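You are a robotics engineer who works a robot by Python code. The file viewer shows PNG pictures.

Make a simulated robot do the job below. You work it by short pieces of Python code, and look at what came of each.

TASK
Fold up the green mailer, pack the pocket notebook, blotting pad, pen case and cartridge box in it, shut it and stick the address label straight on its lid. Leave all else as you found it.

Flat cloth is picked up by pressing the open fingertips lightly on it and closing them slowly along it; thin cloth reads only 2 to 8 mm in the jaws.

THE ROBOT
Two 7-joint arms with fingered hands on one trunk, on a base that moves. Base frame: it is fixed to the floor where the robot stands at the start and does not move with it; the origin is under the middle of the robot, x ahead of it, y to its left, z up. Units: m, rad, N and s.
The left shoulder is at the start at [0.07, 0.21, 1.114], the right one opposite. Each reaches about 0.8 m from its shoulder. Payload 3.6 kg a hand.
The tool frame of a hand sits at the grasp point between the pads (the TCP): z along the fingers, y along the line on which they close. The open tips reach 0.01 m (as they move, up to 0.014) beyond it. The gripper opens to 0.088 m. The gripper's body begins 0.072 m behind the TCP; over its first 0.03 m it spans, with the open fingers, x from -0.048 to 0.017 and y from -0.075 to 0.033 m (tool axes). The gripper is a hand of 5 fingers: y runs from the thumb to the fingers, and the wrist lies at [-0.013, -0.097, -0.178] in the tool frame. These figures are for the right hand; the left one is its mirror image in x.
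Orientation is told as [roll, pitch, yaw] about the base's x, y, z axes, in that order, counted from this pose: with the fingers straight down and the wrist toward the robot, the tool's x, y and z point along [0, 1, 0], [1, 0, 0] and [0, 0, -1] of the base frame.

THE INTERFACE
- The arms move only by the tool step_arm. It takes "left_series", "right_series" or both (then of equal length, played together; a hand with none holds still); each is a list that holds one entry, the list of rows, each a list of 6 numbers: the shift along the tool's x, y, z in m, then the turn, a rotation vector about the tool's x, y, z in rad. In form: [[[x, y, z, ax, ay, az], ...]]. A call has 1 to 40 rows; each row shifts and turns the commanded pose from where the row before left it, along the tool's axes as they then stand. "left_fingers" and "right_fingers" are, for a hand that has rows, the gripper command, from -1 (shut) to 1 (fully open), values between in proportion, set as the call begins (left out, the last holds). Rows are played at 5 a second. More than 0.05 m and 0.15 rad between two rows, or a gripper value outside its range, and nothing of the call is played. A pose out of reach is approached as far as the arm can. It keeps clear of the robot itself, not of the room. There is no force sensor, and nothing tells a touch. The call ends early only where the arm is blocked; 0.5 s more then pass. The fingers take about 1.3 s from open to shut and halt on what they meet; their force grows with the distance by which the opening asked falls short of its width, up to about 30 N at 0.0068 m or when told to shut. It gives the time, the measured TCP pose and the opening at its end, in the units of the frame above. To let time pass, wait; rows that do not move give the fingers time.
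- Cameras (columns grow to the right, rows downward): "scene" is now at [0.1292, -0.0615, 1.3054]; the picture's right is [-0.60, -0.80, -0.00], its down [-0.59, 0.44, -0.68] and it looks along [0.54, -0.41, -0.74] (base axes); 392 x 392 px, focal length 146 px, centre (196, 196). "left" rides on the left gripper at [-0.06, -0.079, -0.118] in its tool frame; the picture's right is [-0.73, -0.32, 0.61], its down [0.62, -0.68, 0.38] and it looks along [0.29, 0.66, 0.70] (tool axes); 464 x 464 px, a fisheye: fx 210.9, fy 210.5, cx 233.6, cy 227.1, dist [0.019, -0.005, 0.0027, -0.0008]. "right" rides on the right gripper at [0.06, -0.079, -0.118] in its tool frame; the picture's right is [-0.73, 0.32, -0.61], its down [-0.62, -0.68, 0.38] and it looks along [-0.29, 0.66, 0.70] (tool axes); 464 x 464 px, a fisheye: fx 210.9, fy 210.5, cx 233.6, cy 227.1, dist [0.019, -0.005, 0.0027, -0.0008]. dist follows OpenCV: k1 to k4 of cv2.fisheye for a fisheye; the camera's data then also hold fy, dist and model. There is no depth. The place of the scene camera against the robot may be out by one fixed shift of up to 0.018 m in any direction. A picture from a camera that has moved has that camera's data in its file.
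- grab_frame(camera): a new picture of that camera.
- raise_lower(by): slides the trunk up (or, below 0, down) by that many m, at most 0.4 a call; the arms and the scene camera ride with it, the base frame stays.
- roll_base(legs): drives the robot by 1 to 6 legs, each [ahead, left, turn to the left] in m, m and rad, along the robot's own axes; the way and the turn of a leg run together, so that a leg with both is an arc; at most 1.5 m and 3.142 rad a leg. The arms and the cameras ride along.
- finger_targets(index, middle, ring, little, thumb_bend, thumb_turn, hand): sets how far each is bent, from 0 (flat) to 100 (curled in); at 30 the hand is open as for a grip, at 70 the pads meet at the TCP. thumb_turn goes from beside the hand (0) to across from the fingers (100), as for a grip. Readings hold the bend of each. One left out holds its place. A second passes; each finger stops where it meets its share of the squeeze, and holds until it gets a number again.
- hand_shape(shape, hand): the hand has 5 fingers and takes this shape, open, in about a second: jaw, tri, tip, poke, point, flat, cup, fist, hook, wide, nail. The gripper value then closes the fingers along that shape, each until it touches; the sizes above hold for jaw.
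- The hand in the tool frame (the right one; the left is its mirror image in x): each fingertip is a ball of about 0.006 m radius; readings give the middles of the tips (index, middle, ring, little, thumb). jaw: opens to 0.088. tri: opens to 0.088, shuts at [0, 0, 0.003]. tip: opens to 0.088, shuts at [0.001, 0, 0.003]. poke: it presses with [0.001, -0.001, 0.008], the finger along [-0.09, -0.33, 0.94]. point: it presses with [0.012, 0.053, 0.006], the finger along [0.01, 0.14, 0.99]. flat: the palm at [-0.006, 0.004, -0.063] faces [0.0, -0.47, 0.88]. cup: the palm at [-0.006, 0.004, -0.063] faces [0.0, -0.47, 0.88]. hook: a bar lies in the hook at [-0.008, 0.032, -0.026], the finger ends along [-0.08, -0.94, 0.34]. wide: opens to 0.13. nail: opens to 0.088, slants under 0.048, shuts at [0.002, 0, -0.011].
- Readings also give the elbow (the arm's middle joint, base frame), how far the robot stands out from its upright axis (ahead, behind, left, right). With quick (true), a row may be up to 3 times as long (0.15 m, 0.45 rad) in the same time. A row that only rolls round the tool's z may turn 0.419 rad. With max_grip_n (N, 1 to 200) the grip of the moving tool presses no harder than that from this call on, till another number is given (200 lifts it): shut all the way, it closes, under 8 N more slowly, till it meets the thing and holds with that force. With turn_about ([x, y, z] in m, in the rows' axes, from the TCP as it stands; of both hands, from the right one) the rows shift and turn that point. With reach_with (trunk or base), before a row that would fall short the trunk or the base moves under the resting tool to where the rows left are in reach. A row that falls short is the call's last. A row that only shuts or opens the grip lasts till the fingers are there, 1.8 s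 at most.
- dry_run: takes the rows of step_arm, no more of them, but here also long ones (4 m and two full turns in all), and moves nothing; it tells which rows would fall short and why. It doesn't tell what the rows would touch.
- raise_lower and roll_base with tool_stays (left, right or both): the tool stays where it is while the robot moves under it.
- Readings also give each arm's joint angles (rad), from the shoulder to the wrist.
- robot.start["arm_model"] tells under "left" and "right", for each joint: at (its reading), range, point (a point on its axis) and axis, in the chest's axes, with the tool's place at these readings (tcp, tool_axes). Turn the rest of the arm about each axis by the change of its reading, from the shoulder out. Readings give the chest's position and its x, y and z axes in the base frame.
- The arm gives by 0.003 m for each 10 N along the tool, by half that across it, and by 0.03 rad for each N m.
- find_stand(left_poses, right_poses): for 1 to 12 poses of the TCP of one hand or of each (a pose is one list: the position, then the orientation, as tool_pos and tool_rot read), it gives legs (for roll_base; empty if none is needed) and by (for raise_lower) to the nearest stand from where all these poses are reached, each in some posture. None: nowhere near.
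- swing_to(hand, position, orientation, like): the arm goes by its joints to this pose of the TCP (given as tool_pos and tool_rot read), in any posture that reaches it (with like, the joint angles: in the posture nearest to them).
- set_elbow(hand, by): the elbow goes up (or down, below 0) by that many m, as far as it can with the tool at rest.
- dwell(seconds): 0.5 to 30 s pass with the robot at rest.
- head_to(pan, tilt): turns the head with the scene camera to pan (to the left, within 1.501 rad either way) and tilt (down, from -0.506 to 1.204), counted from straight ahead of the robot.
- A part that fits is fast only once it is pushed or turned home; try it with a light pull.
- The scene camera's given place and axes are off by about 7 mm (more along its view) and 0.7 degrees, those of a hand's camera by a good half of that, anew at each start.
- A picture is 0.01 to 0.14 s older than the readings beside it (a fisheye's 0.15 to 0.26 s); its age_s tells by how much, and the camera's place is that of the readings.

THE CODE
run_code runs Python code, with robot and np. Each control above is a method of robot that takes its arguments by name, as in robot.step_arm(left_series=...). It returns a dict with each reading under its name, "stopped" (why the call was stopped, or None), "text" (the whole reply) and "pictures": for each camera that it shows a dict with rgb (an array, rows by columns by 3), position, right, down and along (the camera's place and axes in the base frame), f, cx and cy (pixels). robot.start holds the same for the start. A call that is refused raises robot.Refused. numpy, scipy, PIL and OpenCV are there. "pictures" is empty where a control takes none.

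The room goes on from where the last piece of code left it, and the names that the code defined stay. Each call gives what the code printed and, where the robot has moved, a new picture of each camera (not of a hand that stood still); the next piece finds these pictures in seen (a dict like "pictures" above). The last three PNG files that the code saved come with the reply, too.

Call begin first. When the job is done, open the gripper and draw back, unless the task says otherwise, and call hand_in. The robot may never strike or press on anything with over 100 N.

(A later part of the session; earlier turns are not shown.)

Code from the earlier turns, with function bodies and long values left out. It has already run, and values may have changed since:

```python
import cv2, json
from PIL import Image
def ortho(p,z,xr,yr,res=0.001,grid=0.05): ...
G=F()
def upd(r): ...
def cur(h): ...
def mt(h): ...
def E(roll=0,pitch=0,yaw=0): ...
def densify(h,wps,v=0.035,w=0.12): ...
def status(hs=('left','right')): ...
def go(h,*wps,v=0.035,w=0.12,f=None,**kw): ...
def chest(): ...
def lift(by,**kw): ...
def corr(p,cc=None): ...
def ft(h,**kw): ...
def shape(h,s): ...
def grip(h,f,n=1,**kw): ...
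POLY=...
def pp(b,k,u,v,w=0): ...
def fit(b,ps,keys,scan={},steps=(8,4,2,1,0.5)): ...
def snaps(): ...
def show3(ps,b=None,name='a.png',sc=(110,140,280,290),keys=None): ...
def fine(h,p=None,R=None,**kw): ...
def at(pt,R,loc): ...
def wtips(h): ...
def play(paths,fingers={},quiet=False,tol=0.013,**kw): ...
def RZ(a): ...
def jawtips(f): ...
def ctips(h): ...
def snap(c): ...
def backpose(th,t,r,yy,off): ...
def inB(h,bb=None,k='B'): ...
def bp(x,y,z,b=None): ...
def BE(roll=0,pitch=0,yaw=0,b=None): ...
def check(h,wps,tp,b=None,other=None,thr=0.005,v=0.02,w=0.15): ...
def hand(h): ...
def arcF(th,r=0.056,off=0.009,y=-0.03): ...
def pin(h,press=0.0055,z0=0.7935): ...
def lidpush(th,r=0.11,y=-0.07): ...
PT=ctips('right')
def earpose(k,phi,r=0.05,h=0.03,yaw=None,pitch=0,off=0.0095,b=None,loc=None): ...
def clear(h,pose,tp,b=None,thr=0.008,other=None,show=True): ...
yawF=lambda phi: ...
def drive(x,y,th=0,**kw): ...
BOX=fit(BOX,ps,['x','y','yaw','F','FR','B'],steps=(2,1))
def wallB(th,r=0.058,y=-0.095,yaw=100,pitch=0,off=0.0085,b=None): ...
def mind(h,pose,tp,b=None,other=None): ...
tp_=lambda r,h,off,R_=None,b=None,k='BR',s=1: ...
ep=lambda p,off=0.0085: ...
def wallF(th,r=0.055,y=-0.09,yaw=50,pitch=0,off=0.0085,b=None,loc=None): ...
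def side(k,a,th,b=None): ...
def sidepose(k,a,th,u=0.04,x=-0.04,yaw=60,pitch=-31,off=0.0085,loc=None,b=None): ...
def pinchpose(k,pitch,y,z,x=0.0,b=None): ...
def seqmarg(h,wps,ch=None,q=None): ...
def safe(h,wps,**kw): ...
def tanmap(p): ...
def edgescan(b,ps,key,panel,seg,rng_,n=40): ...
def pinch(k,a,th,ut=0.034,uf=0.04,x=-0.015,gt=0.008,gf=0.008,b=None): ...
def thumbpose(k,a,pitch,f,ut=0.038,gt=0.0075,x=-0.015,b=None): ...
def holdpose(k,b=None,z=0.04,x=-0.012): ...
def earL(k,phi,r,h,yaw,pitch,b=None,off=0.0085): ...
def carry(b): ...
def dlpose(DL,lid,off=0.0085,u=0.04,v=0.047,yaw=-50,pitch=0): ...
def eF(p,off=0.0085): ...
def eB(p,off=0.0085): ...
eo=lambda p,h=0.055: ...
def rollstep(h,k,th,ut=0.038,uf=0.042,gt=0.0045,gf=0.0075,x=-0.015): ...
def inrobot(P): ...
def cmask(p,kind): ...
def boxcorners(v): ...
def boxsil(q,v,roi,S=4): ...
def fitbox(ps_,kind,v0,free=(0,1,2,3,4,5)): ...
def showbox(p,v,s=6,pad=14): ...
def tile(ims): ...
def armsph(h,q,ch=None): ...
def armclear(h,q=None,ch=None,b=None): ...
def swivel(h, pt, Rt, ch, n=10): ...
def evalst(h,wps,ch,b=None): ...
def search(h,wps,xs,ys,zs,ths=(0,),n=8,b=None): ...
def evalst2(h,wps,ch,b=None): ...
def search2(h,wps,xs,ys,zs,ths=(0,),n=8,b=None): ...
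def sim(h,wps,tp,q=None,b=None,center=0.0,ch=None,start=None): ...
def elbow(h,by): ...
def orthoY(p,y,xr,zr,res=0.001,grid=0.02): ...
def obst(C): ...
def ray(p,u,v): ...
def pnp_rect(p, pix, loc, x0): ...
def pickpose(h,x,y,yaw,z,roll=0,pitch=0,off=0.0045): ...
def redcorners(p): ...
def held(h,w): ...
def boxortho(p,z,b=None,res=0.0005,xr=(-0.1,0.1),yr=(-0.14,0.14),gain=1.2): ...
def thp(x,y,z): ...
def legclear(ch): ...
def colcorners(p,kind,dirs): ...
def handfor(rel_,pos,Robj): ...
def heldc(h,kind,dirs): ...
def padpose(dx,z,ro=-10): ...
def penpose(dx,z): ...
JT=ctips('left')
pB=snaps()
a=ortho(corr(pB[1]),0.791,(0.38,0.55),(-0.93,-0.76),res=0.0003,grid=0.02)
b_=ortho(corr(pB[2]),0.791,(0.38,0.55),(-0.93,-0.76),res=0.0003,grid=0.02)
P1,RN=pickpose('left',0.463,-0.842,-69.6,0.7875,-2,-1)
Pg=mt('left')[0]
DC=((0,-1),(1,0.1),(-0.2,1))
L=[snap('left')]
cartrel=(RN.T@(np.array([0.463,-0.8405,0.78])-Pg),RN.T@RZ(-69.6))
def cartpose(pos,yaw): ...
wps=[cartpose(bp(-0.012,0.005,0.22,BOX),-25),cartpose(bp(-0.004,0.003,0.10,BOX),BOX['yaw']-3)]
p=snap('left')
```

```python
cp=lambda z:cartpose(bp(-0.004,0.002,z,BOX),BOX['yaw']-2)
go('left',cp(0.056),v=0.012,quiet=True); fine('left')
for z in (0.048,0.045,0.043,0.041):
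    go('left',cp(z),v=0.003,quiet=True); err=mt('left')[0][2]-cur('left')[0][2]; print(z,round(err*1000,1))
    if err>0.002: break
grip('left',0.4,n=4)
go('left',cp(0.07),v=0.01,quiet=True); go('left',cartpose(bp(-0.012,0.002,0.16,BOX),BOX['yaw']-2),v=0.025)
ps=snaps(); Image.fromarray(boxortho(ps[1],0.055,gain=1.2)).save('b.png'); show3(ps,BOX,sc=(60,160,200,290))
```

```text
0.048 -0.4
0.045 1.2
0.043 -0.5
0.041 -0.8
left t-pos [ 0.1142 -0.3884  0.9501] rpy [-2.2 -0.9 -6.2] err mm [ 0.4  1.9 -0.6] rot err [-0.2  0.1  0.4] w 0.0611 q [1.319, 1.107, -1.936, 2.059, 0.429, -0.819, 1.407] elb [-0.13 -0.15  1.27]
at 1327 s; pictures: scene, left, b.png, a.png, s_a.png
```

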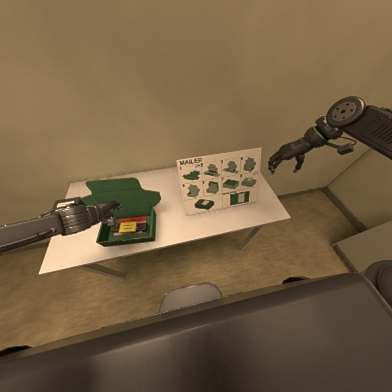

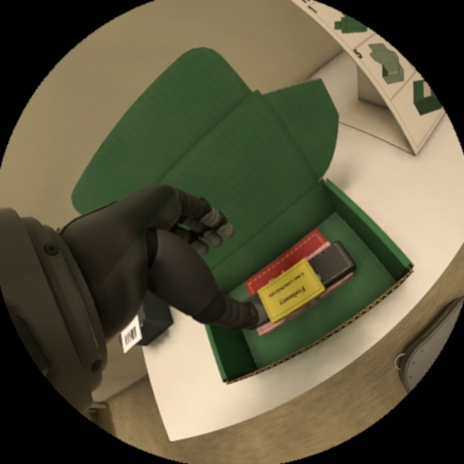

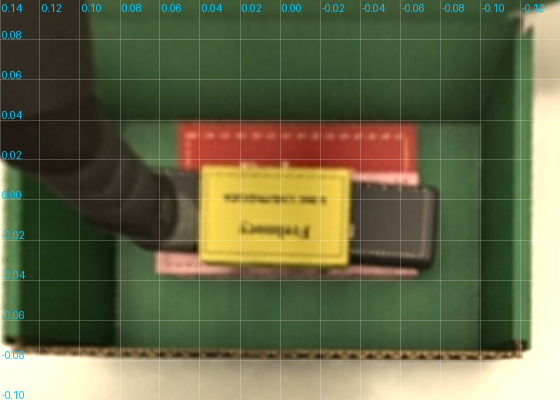

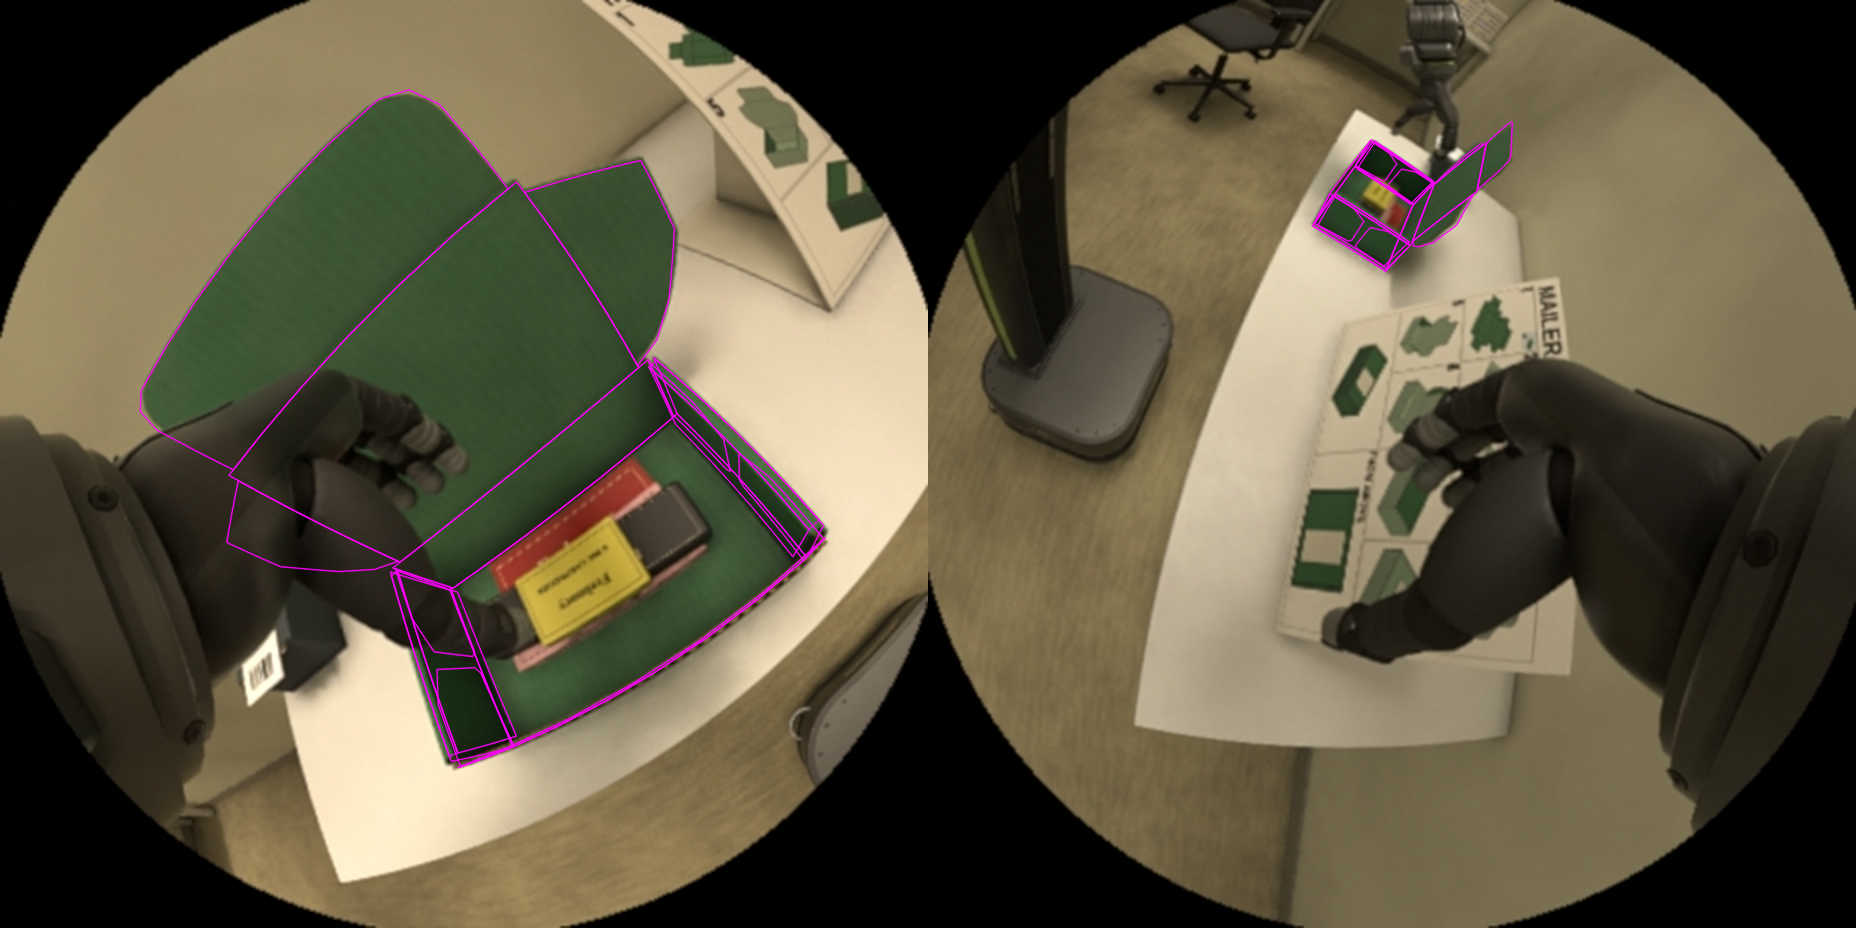

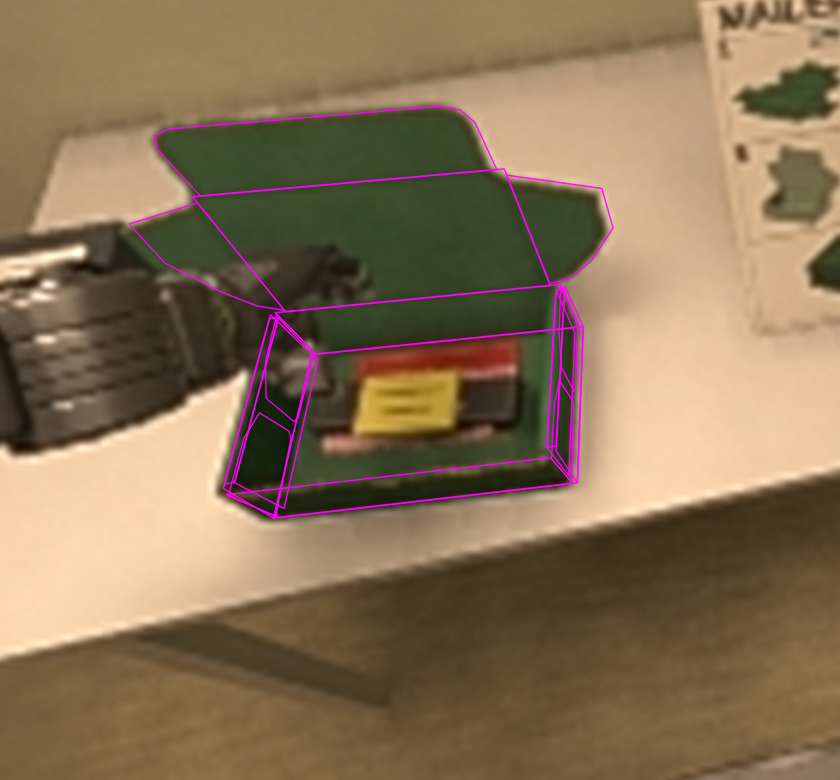

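```python
BOX=fit(BOX,ps,['x','y','yaw','lid','T','DL','DR','F'])
JO=np.array(jawtips(1.0)); JO[:,2]=[0.002,0.003,0,-0.016,0.001]
def loc_(h,v): return np.array(v,float)*([-1,1,1] if h=='left' else 1)
def supp(h,b=None,w=0.0083,u=0.075,y=0.03,yaw=22,pitch=-26):
    s=1 if h=='left' else -1; b=b or BOX
    return at(pp(b,'lid',u,s*y,w),BE(0,pitch,-s*yaw,b),loc_(h,PT[0]))
def flappose(h,phi,b=None,u=0.047,v=0.096,w=-0.009,yaw=None,roll=0,pitch=0):
    b=b or BOX; k='DL' if h=='left' else 'DR'; s=1 if h=='left' else -1
    yaw=np.interp(phi,[0,60,120],[10,20,30]) if yaw is None else yaw
    return at(pp({**b,k:phi},k,u,-s*v,w),BE(roll,pitch,-s*yaw,b),loc_(h,JO[0]))
def tuckpose(h,psi,b=None,u=0.048,y=0.05,w=-0.009,yaw=15,pitch=0):
    b=b or BOX; s=1 if h=='left' else -1
    return at(pp({**b,'T':psi},'T',u,s*y,w),BE(0,pitch,-s*yaw,b),loc_(h,JO[0]))
for h,o,k in (('right','left','DR'),('left','right','DL')):
    print(o,'support',{a:v for a,v in mind(o,supp(o),PT).items() if v<25})
    for phi in (-5,20,45,70,95,120):
        print(h,phi,clear(h,flappose(h,phi),JO,{**BOX,k:phi},thr=0.012,other=(o,supp(o),PT),show=False))
for psi in (5,30,60,90,105):
    print('T',psi,clear('left',tuckpose('left',psi),JO,{**BOX,'T':psi,'DL':95,'DR':95},thr=0.012,other=('right',supp('right'),PT),show=False),clear('right',supp('right'),PT,{**BOX,'T':psi,'DL':95,'DR':95},thr=0.02,show=False))
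for bx in (-0.42,-0.36,-0.30):
  for bz in (1.15,1.22,1.3):
    ch=(bx,-0.39,bz,0)
    print(ch,[seqmarg(h,[supp(h)],ch) for h in('left','right')],[seqmarg(h,[flappose(h,p_) for p_ in (-5,60,120)],ch) for h in('left','right')],seqmarg('left',[tuckpose('left',p_) for p_ in (5,60,105)],ch))
```

```text
fit {'x': 0.1318, 'y': -0.3886, 'yaw': -4.6, 'lid': -5.0, 'T': 13.0, 'DL': 5.5, 'DR': 7.0, 'F': 86.0} cost 11640
left support {'lid': 0}
right -5 ['DR: index -5, index_tip 1, middle_tip 2, middle 4']
right 20 ['DR: index -4, index_tip 1, middle_tip 8, middle 10']
right 45 ['DR: index -2, index_tip 1']
right 70 ['DR: index -2, index_tip 1']
right 95 ['DR: index -1, index_tip 1, middle 8']
right 120 ['DR: index 0, index_tip 1, middle 1, middle_tip 8']
right support {'lid': 0}
left -5 ['DL: index -5, index_tip 1, middle_tip 2, middle 4']
left 20 ['DL: index -4, index_tip 1, middle_tip 8, middle 10']
left 45 ['DL: index -2, index_tip 1']
left 70 ['DL: index -2, index_tip 1']
left 95 ['DL: index -1, index_tip 1, middle 8']
left 120 ['DL: index 0, index_tip 1, middle 1, middle_tip 8']
T 5 ['T: index -2, index_tip 1, middle_tip 4, middle 7'] ['lid: index_tip 0, index 6', 'DR: palm -12, little -11, ring 4, little_tip 8']
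T 30 ['T: index_tip 1, index 3, middle_tip 4, ring_tip 8'] ['lid: index_tip 0, index 6', 'DR: palm -12, little -11, ring 4, little_tip 8']
T 60 ['T: index_tip 1, middle_tip 2, index 6, ring_tip 7'] ['lid: index_tip 0, index 6', 'DR: palm -12, little -11, ring 4, little_tip 8']
T 90 ['T: middle_tip 0, index_tip 1, ring_tip 3, middle 8'] ['lid: index_tip 0, index 6', 'DR: palm -12, little -11, ring 4, little_tip 8']
T 105 ['T: middle_tip -1, index_tip 1, ring_tip 2, middle 6'] ['lid: index_tip 0, index 6', 'DR: palm -12, little -11, ring 4, little_tip 8']
(-0.42, -0.39, 1.15, 0) [[0.64], [0.43]] [[0.36, 0.4, 0.44], [0.25, 0.32, 0.38]] [0.27, 0.31, 0.34]
(-0.42, -0.39, 1.22, 0) [[0.78], [0.59]] [[0.44, 0.47, 0.5], [0.32, 0.37, 0.43]] [0.31, 0.33, 0.36]
(-0.42, -0.39, 1.3, 0) [[0.92], [0.81]] [[0.56, 0.58, 0.6], [0.42, 0.46, 0.51]] [0.38, 0.36, 0.39]
(-0.36, -0.39, 1.15, 0) [[0.41], [0.31]] [[0.3, 0.36, 0.4], [0.19, 0.26, 0.33]] [0.24, 0.28, 0.3]
(-0.36, -0.39, 1.22, 0) [[0.56], [0.49]] [[0.37, 0.43, 0.46], [0.24, 0.31, 0.36]] [0.26, 0.28, 0.3]
(-0.36, -0.39, 1.3, 0) [[0.8], [0.73]] [[0.48, 0.53, 0.55], [0.33, 0.39, 0.43]] [0.3, 0.29, 0.31]
(-0.3, -0.39, 1.15, 0) [[0.21], [0.16]] [[0.24, 0.21, 0.22], [0.11, 0.08, 0.12]] [0.22, 0.25, 0.19]
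(-0.3, -0.39, 1.22, 0) [[0.37], [0.33]] [[0.3, 0.25, 0.26], [0.16, 0.13, 0.16]] [0.21, 0.23, 0.2]
(-0.3, -0.39, 1.3, 0) [[0.61], [0.57]] [[0.41, 0.37, 0.39], [0.25, 0.26, 0.29]] [0.22, 0.2, 0.21]
at 1327 s; pictures: none, as the robot has not moved
```

```python
BOX.update(x=0.127,y=-0.3898,yaw=-4.6,lid=-5,T=5,DL=-8,DR=-1,F=86)
go('left',([0.09,-0.39,1.0],E(0,-10,-20)),v=0.025,quiet=True)
drive(-0.40,-0.39,0); upd(robot.head_to(pan=0,tilt=0.72))
VL=(np.array([0.02,-0.20,1.0]),E(0,-10,-50)); VR=(np.array([0.0,-0.58,1.0]),E(0,-10,40))
sim('left',[VL],JO); sim('right',[VR],JO)
play({'left':densify('left',[VL],0.025,0.12),'right':densify('right',[VR],0.025,0.12)},{'left':1,'right':1},max_grip_n=200)
ps=snaps(); b2=fit(BOX,ps,['x','y','yaw','lid','T','DL','DR','F']); show3(ps,b2,sc=(130,130,270,270))
```

```text
base [-0.4019 -0.3824  0.009 ] chest [-0.3986 -0.3856  1.3144] []
0 ok [ 1.64  1.2  -2.23  2.17  0.79 -0.29  0.53] marg 0.27 arm {} hand {}
0 ok [ 0.88  1.38 -1.45  2.31  0.6  -0.5   0.65] marg 0.15 arm {} hand {}
left t-pos [ 0.0209 -0.2006  1.0004] rpy [  0.1 -10.1 -50. ] err mm [ 0.9 -0.6  0.4] rot err [-0.  -0.1 -0. ] w 0.0867 q [1.623, 1.215, -2.208, 2.169, 0.822, -0.288, 0.49] elb [-0.21  0.11  1.3 ]
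right t-pos [-0.0002 -0.58    1.0015] rpy [  0.1 -10.   40. ] err mm [-0.2  0.   1.5] rot err [0.1 0.1 0. ] w 0.0828 q [0.826, 1.381, -1.389, 2.314, 0.611, -0.52, 0.632] elb [-0.26 -0.89  1.26]
fit {'x': 0.1282, 'y': -0.3886, 'yaw': -5.2, 'lid': -5.0, 'T': 10.5, 'DL': -3.0, 'DR': -4.0, 'F': 86.0} cost 11092
at 1335 s; pictures: scene, right, left, a.png, s_a.png
```

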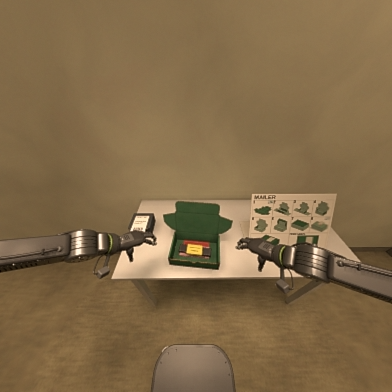

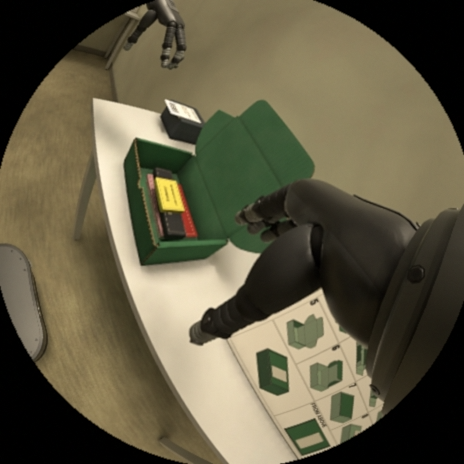

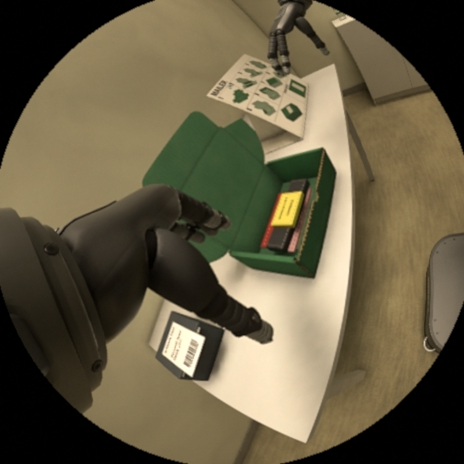

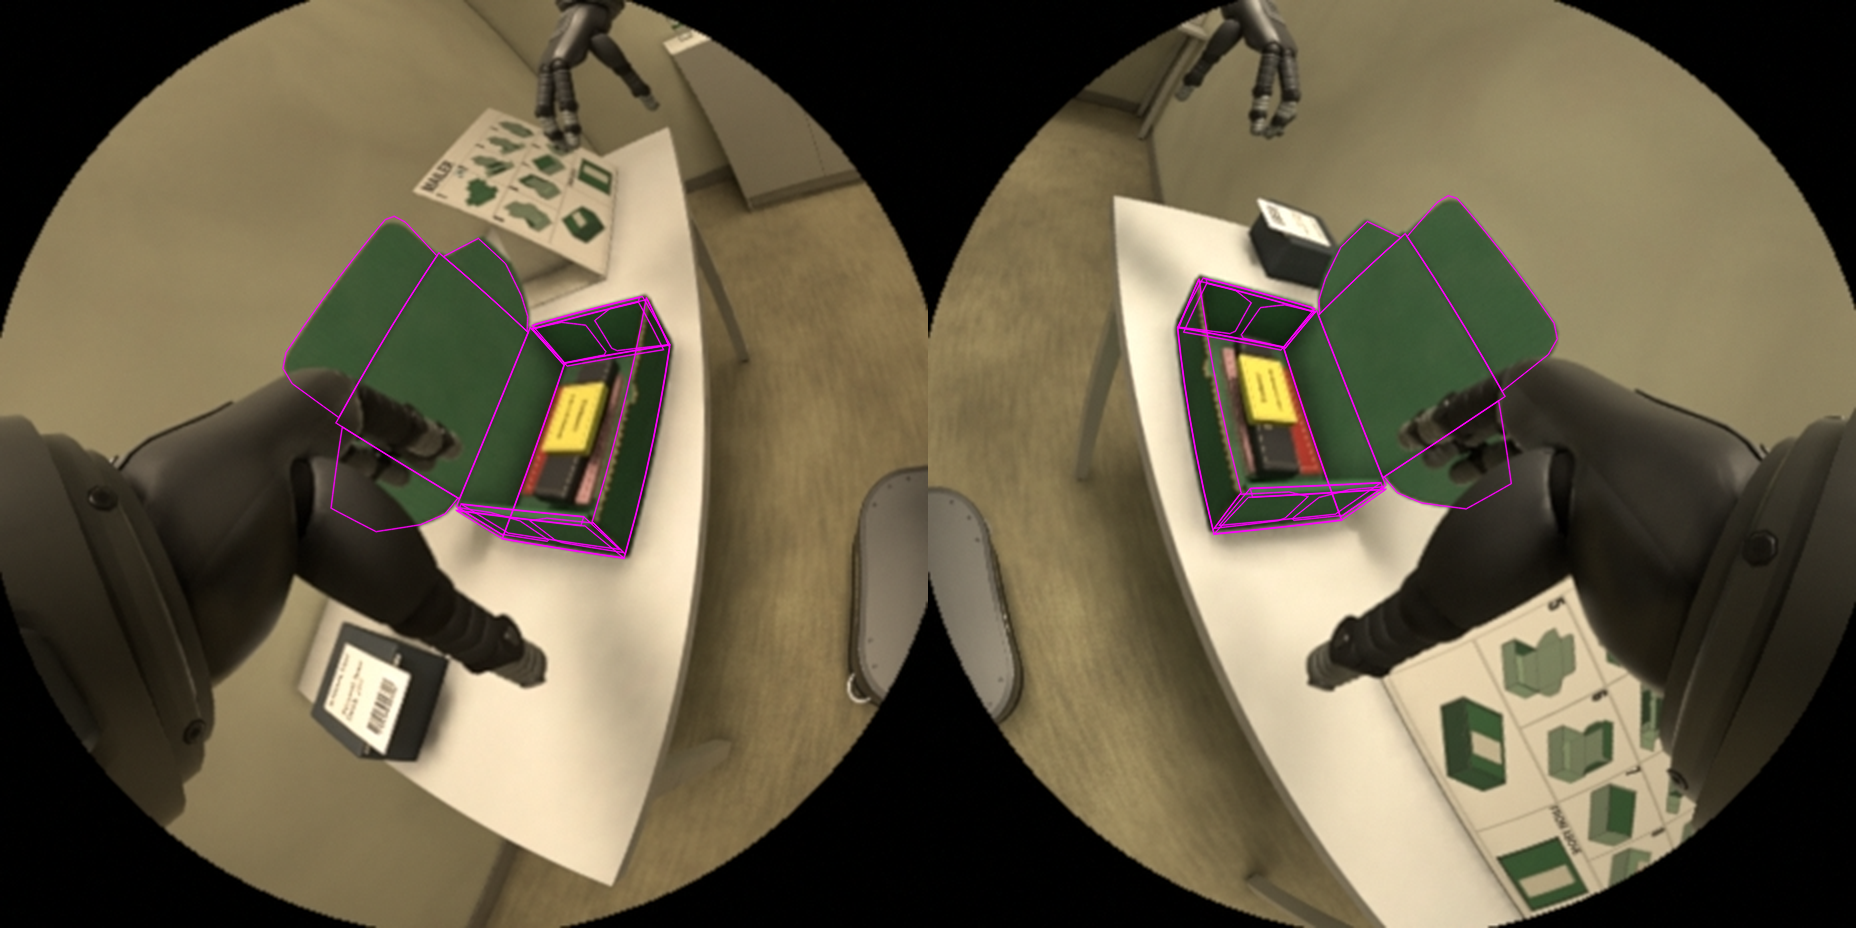

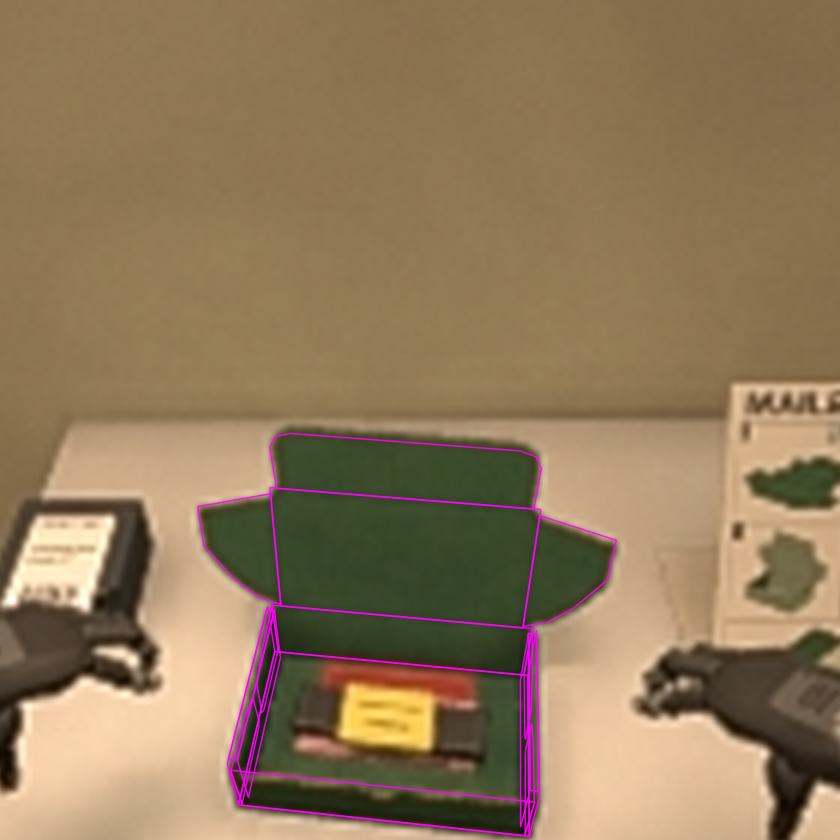

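```python
BOX.update(b2); BOX['T']=7
shape('left','point'); ft('left',index=0); print(ctips('left').round(4).tolist())
def up(po,dz): return (po[0]+[0,0,dz],po[1])
def sh_(po,d,b=None): return (po[0]+RZ((b or BOX)['yaw'])@np.array(d,float),po[1])
wl=[sh_(supp('left'),[-0.06,0.01,0.03]),sh_(supp('left'),[-0.012,0,0])]
f0=flappose('right',-5,w=-0.022)
wr=[sh_(f0,[-0.06,-0.01,0.07]),up(f0,0.055),f0]
sim('left',wl,PT); sim('right',wr+[flappose('right',p_) for p_ in (0,30,60,90,120)],JO)
play({'left':densify('left',wl,0.02,0.1),'right':densify('right',wr,0.02,0.1)}); fine('left'); fine('right')
go('left',supp('left'),v=0.004); print(inB('left',BOX,'lid')[0],inB('right',BOX,'DR').round(4))
```

```text
[[0.01, 0.0806, -0.0199], [-0.007, -0.007, -0.0485], [-0.0213, -0.0079, -0.052], [-0.0313, -0.0087, -0.0562], [0.0155, 0.0266, -0.0209]]
0 ok [ 0.67  0.74 -1.43  1.83 -0.35 -0.65  1.4 ] marg 0.36 arm {} hand {}
1 ok [ 0.7   0.6  -1.41  1.56 -0.37 -0.52  1.42] marg 0.77 arm {'box': 76} hand {'lid': 12}
0 ok [ 0.99  0.94 -1.26  2.03  0.64 -1.21  1.07] marg 0.20 arm {} hand {}
1 ok [ 1.03  0.8  -1.26  1.75  0.68 -1.12  0.95] marg 0.22 arm {} hand {'DR': 26}
2 ok [ 0.95  0.76 -1.3   1.65  0.59 -1.01  0.97] marg 0.33 arm {'box': 88} hand {'lid': 35, 'T': 39, 'DR': 7}
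3 ok [ 0.93  0.8  -1.3   1.73  0.57 -1.03  1.01] marg 0.38 arm {} hand {'lid': 36, 'DR': -6}
4 ok [ 0.91  0.87 -1.31  1.82  0.58 -1.    0.97] marg 0.40 arm {} hand {'lid': 36, 'DR': -9}
5 ok [ 0.91  0.89 -1.33  1.89  0.59 -0.98  0.92] marg 0.42 arm {} hand {'lid': 38, 'DR': 11}
6 ok [ 0.92  0.87 -1.35  1.9   0.61 -0.97  0.87] marg 0.44 arm {} hand {'lid': 32, 'T': 38, 'DR': 23}
7 ok [ 0.95  0.82 -1.37  1.86  0.66 -0.93  0.78] marg 0.46 arm {} hand {'lid': 22, 'T': 29, 'DR': 20}
left t-pos [ 0.1424 -0.3253  0.8776] rpy [  0.2 -26.1 -27.4] err mm [ 2.3  0.7 -0.8] rot err [ 0.1 -0.2 -0.1] w 0.0399 q [0.688, 0.604, -1.401, 1.566, -0.375, -0.517, 1.419] elb [-0.16 -0.02  1.11]
right t-pos [ 0.176  -0.5592  0.95  ] rpy [-0.1  0.   4.6] err mm [ 1.8  0.6 -0.2] rot err [-0.1 -0.  -0.2] w 0.0828 q [0.974, 0.766, -1.337, 1.665, 0.586, -1.014, 1.009] elb [-0.13 -0.78  1.18]
left t-pos [ 0.152  -0.3281  0.8792] rpy [  0.2 -26.1 -27.4] err mm [-0.1 -1.   0.8] rot err [ 0.1 -0.2 -0.1] w 0.0399 q [0.705, 0.586, -1.401, 1.536, -0.353, -0.503, 1.407] elb [-0.15 -0.02  1.11]
[0.0777 0.03   0.0102] [[ 0.0452  0.0958 -0.0201]
 [ 0.0599  0.0961 -0.023 ]
 [ 0.073   0.0969 -0.0243]
 [ 0.085   0.1141 -0.0204]
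 [ 0.0602  0.088   0.0772]]
at 1344 s; pictures: scene, right, left
```

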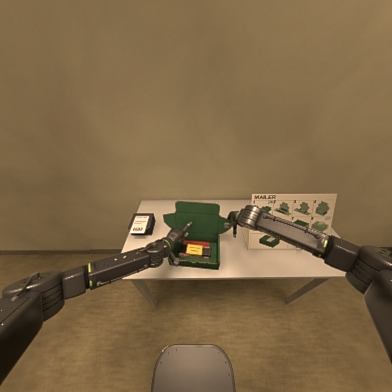

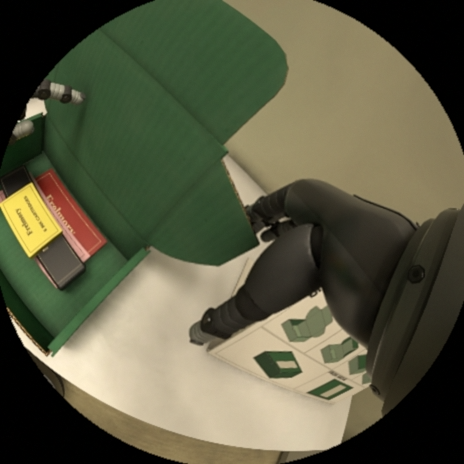

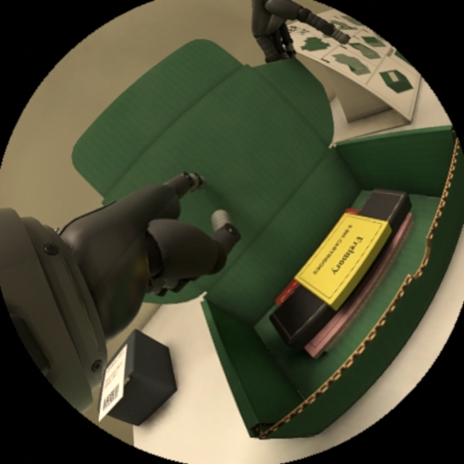

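```python
wps=[flappose('right',p_,w=np.interp(p_,[-5,90],[-0.014,-0.010])) for p_ in np.arange(-5,91,9.5)]
go('right',*wps,v=0.008,w=0.1); status(['left'])
ps=snaps(); b2=fit({**BOX,'DR':90},ps[:2],['x','y','yaw','lid','DR']); show3(ps,b2,sc=(130,150,270,290))
```

```text
right t-pos [ 0.1083 -0.5309  0.9601] rpy [ 0.1 -0.1 19.6] err mm [-0.8 -0.   2.2] rot err [ 0.1 -0.  -0.2] w 0.0859 q [0.955, 0.88, -1.388, 1.925, 0.602, -0.969, 0.906] elb [-0.15 -0.81  1.19]
left t-pos [ 0.1522 -0.328   0.8793] rpy [  0.2 -26.1 -27.4] err mm [ 0.  -0.9  0.9] rot err [ 0.1 -0.2 -0.1] w 0.0475 q [0.705, 0.586, -1.4, 1.536, -0.354, -0.503, 1.408] elb [-0.15 -0.02  1.11]
fit {'x': 0.1534, 'y': -0.367, 'yaw': -27.1, 'lid': 3.5, 'DR': 37.5} cost 24757
at 1348 s; pictures: scene, right, left, a.png, s_a.png
```

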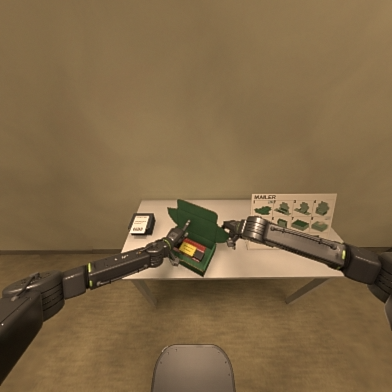

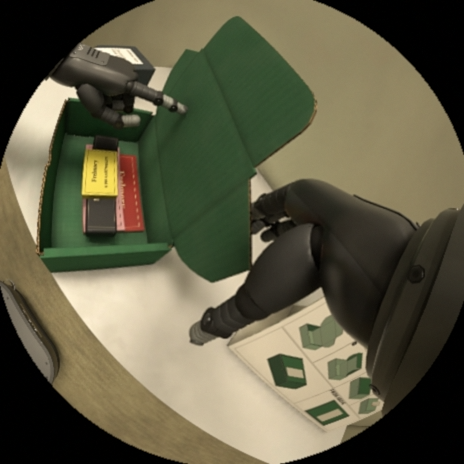

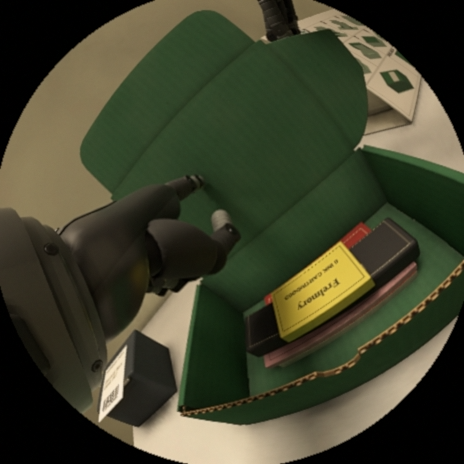

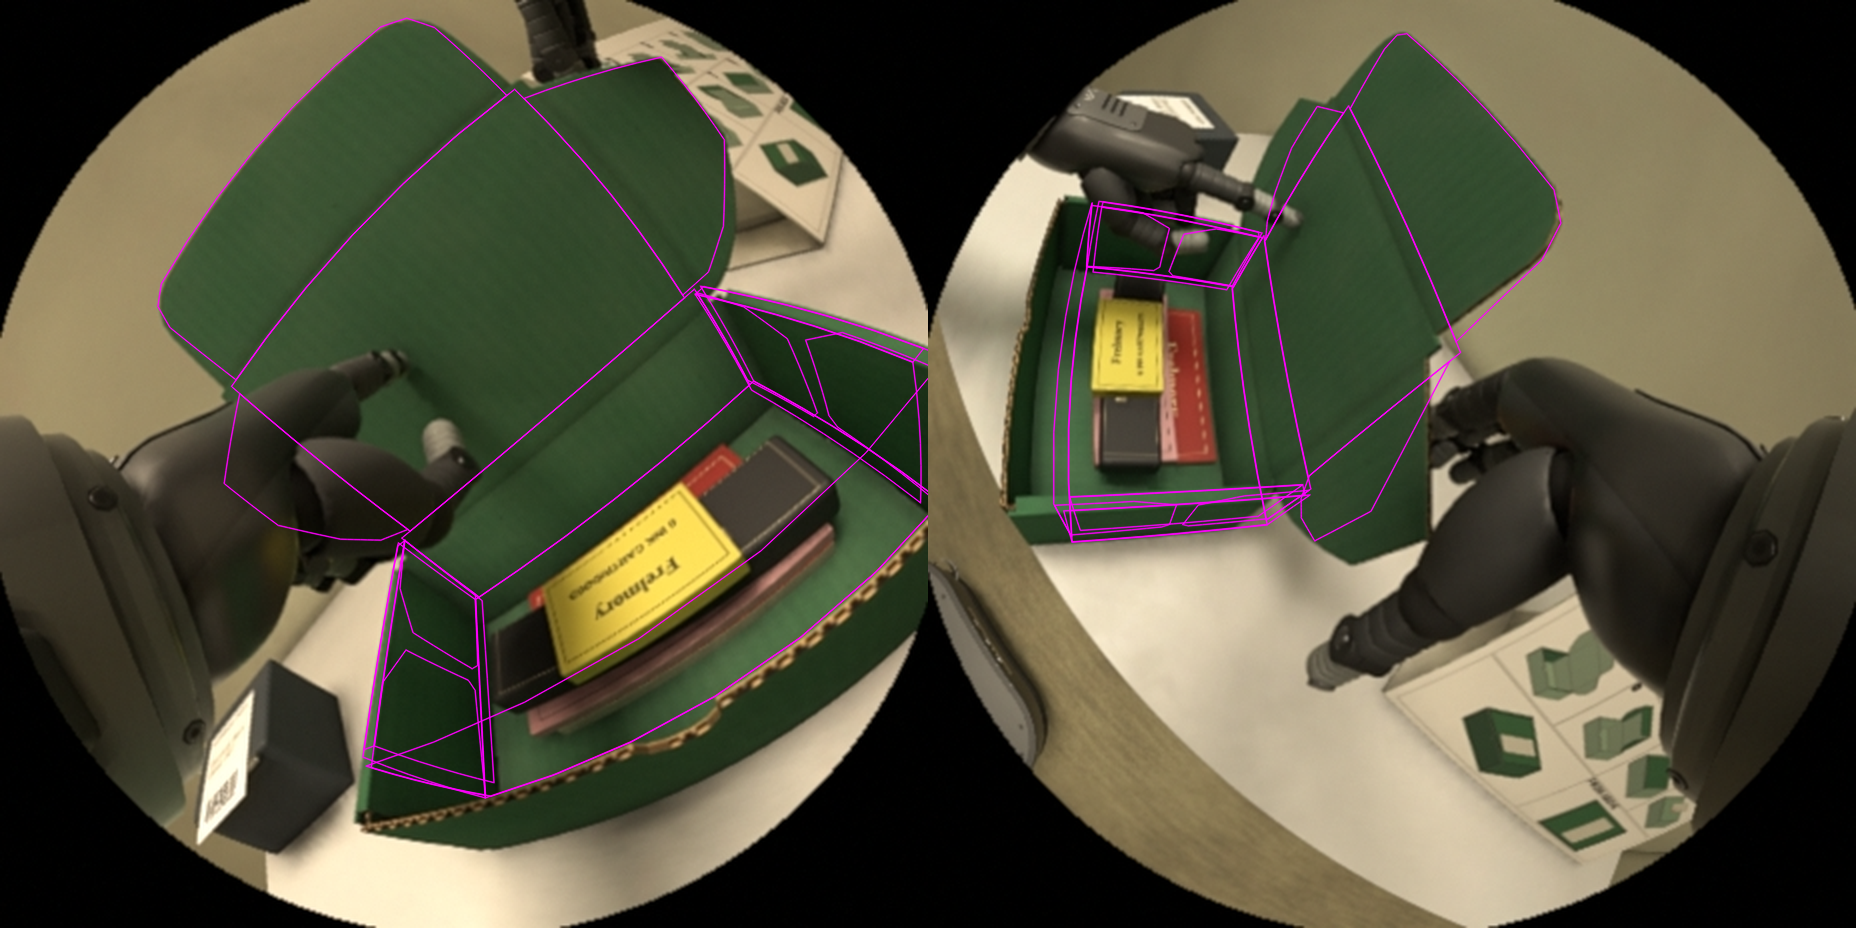

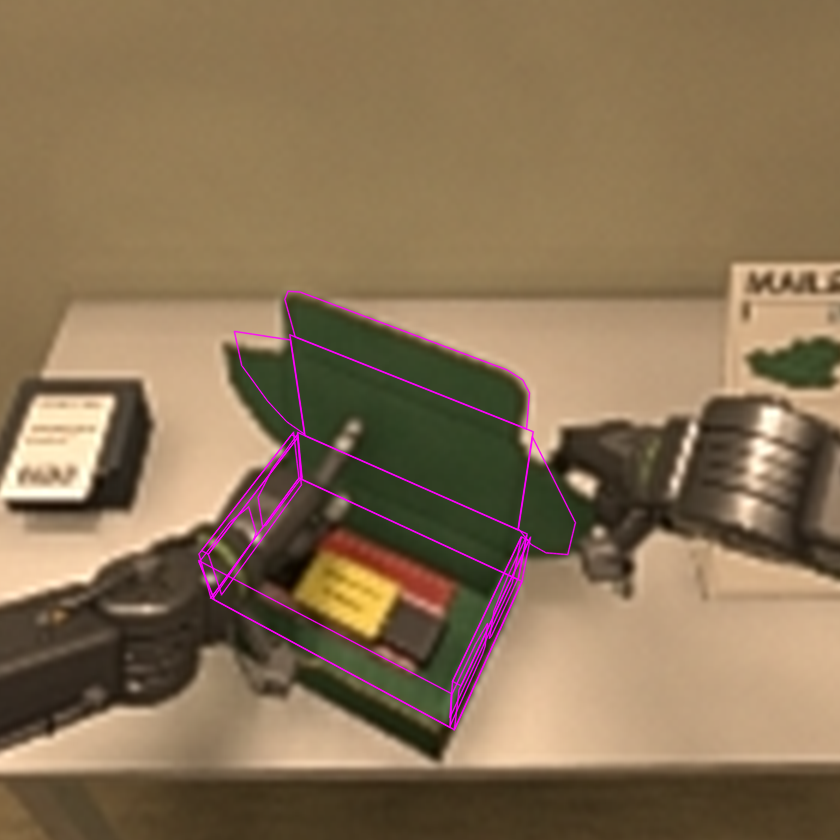

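```python
b3=fit({**BOX,'x':0.118,'y':-0.375,'yaw':-28,'DR':20,'lid':-3},[ps[0],ps[2]],['x','y','yaw','lid','DR','T']); b4=fit(b3,ps,['x','y','yaw','lid','DR','T']); show3(ps,b4,sc=(130,150,270,290))
print([pp(b4,'base',u,v)[:2].round(3).tolist() for u,v in POLY['base']]); print(inB('right',b4,'DR').round(4),inB('left',b4,'lid')[0])
```

```text
fit {'x': 0.1312, 'y': -0.3558, 'yaw': -27.85, 'lid': -2.0, 'DR': 1.0, 'T': 8.0} cost 10524
fit {'x': 0.1291, 'y': -0.3537, 'yaw': -27.55, 'lid': -2.0, 'DR': -1.0, 'T': -2.0} cost 25052
[[0.009, -0.426], [0.138, -0.493], [0.249, -0.281], [0.12, -0.214]]
[[ 0.0201  0.1038 -0.0142]
 [ 0.0295  0.1033 -0.025 ]
 [ 0.0386  0.1044 -0.0345]
 [ 0.0487  0.1233 -0.0415]
 [ 0.0946  0.1017  0.0515]] [0.0867 0.0336 0.0048]
at 1348 s; pictures: a.png, s_a.png
```

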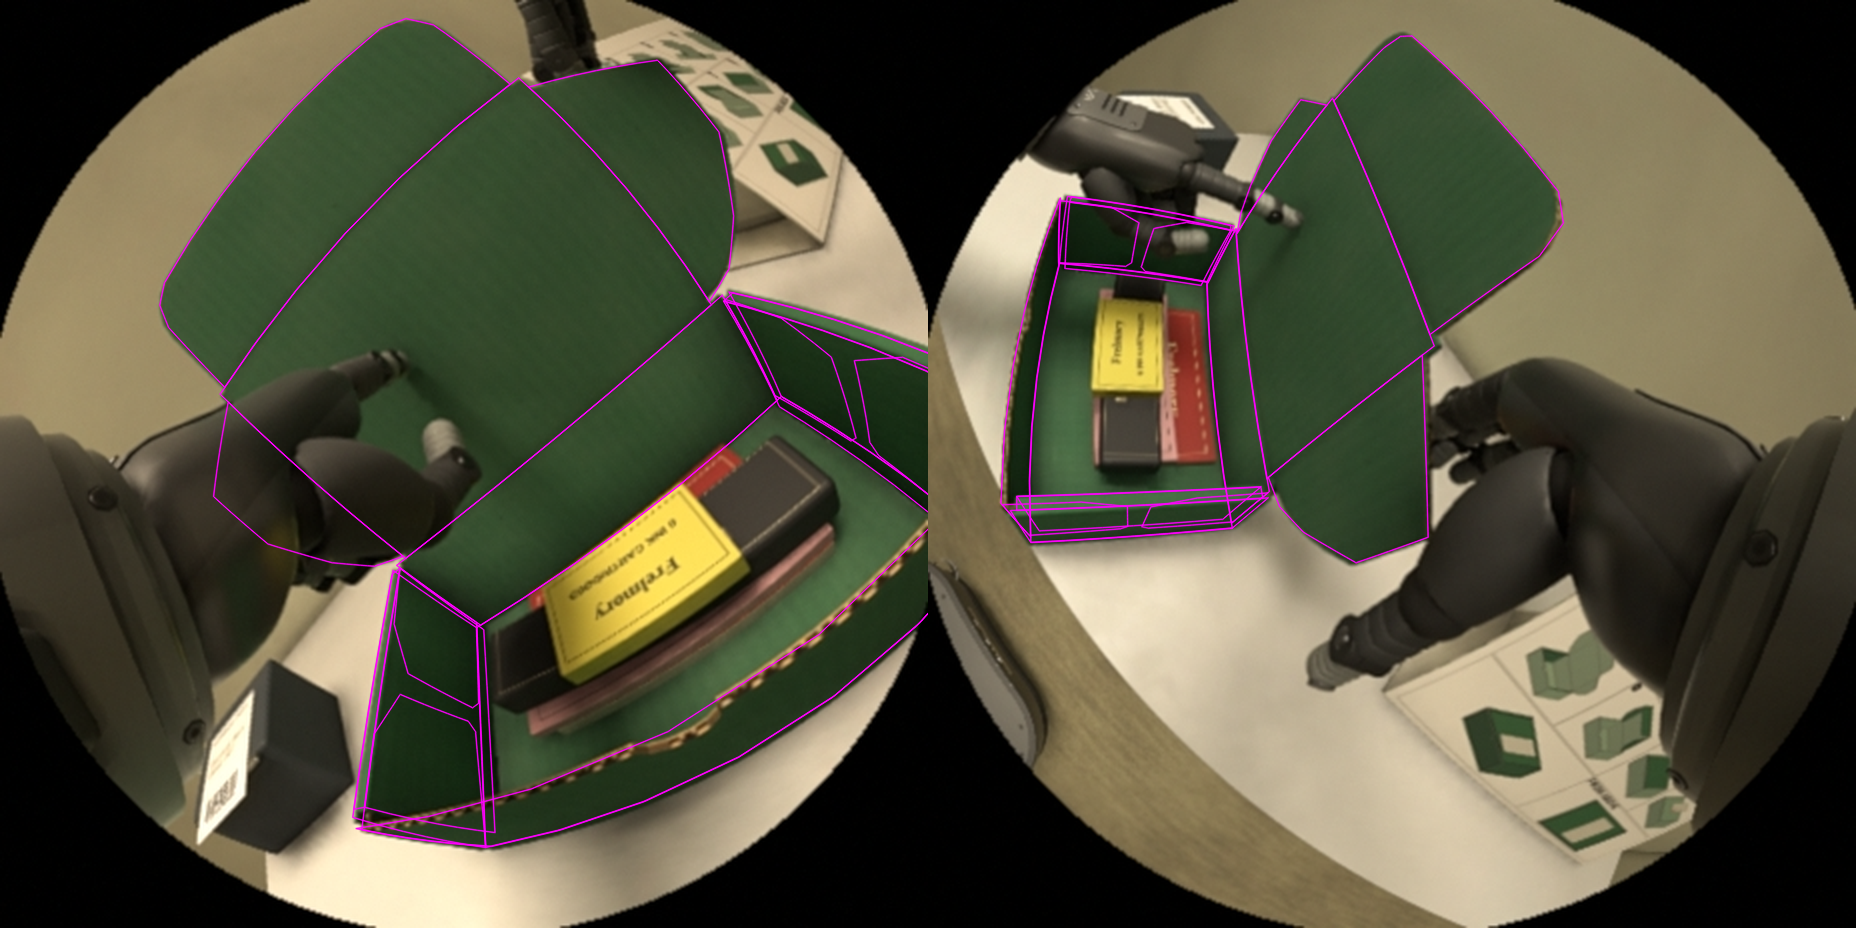

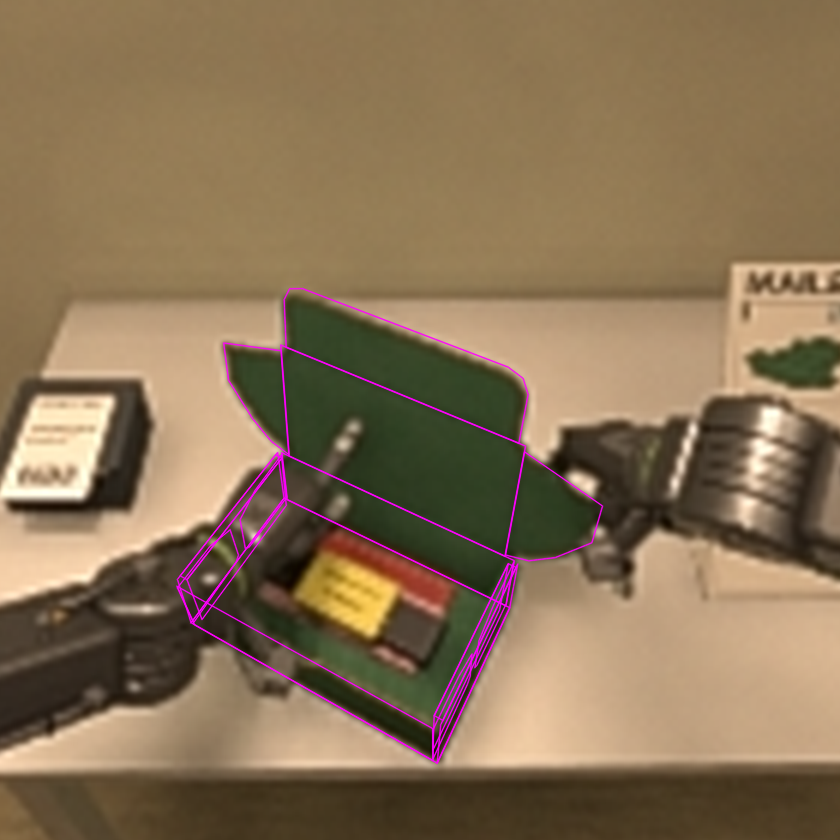

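```python
BOX.update(x=0.130,y=-0.3548,yaw=-27.7,lid=-3,DR=-1,T=5)
pr,Rr=cur('right'); pl,Rl=cur('left')
wr=[sh_((pr,Rr),[0.012,-0.005,0]),sh_((pr,Rr),[0.014,-0.008,0.06]),([0.0,-0.58,1.02],E(0,-10,30))]
wl=[sh_((pl,Rl),[-0.03,0,0.01]),([0.06,-0.25,0.96],E(0,-20,-35)),([0.04,-0.17,1.02],E(0,-10,-50))]
sim('right',wr,JO); sim('left',wl,PT)
go('right',wr[0],v=0.005,quiet=True)
play({'left':densify('left',wl,0.015,0.1),'right':densify('right',wr[1:],0.02,0.1)})
shape('left','jaw'); shape('right','point'); ft('right',index=0)
ps=snaps(); b2=fit(BOX,ps,['x','y','yaw','lid','T','DL','DR']); show3(ps,b2,sc=(130,150,270,290))
def mand(h,b=None,w=0.0083,u=0.096,d=0.0165,yaw=42,pitch=-26,roll=0):
    s=1 if h=='right' else -1; b=b or BOX
    return at(pp(b,'lid',u,s*(0.1078-d),w),BE(roll,pitch,s*yaw,b),loc_(h,PT[0]))
for phi in (-5,45,90,105,118):
    bb={**b2,'DL':phi}
    print(phi,clear('left',flappose('left',phi,b2),JO,bb,thr=0.012,other=('right',mand('right',b2),PT),show=False),clear('right',mand('right',b2),PT,bb,thr=0.012,show=False))
print(seqmarg('right',[mand('right',b2)]),seqmarg('left',[flappose('left',p_,b2) for p_ in (-5,60,120)]))
```

```text
0 ok [ 0.96  0.89 -1.39  1.88  0.64 -0.92  0.86] marg 0.49 arm {'box': 97} hand {'lid': 21, 'T': 25, 'DR': 10}
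1 ok [ 1.07  0.95 -1.35  1.98  0.77 -1.03  0.82] marg 0.38 arm {} hand {'lid': 22, 'T': 26, 'DR': 14}
2 ok [ 0.84  1.39 -1.38  2.41  0.43 -0.7   0.93] marg 0.10 arm {} hand {'lid': 36, 'T': 34, 'DR': 33}
0 ok [ 0.67  0.67 -1.4   1.67 -0.36 -0.55  1.41] marg 0.84 arm {'box': 88} hand {'lid': 16}
1 ok [ 0.9   1.05 -1.58  2.08 -0.   -0.52  1.2 ] marg 0.43 arm {} hand {}
2 ok [ 1.91  1.2  -2.46  2.11  1.28 -0.2   0.1 ] marg 0.10 arm {} hand {}
left t-pos [ 0.0384 -0.1709  1.0227] rpy [ -0.2 -10.1 -49.8] err mm [-1.6 -0.9  2.7] rot err [-0.2  0.1  0.1] w 0.04 q [1.768, 1.248, -2.299, 2.103, 1.3, -0.255, 0.038] elb [-0.22  0.11  1.33]
right t-pos [-0.0026 -0.5798  1.0199] rpy [ 0.2 -9.7 29.9] err mm [-2.6  0.2 -0.1] rot err [ 0.   0.3 -0.1] w 0.0859 q [0.81, 1.377, -1.367, 2.407, 0.405, -0.7, 0.946] elb [-0.26 -0.89  1.26]
fit {'x': 0.1342, 'y': -0.3548, 'yaw': -27.7, 'lid': -3.0, 'T': 14.0, 'DL': -1.0, 'DR': -1.0} cost 10701
-5 ['DL: index -4, index_tip 1, middle_tip 2, middle 4'] ['lid: index_tip 0, index 4', 'DL: index_tip 10']
45 ['DL: index -2, index_tip 1'] ['lid: index_tip 0, index 4', 'DL: index_tip 10']
90 ['DL: index -1, index_tip 1, middle 9'] ['lid: index_tip 0, index 4', 'DL: index_tip 8']
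105 ['DL: index 0, index_tip 1, middle 5, middle_tip 11'] ['lid: index_tip 0, index 4', 'DL: index_tip 5, index 8']
118 ['DL: index 0, index_tip 1, middle 2, middle_tip 8', 'hand: middle 11, index 12'] ['lid: index_tip 0, index 4', 'DL: index_tip 2, index 3, thumb_tip 11']
[0.51] [0.73, 0.67, 0.6]
at 1357 s; pictures: scene, right, left, a.png, s_a.png
```

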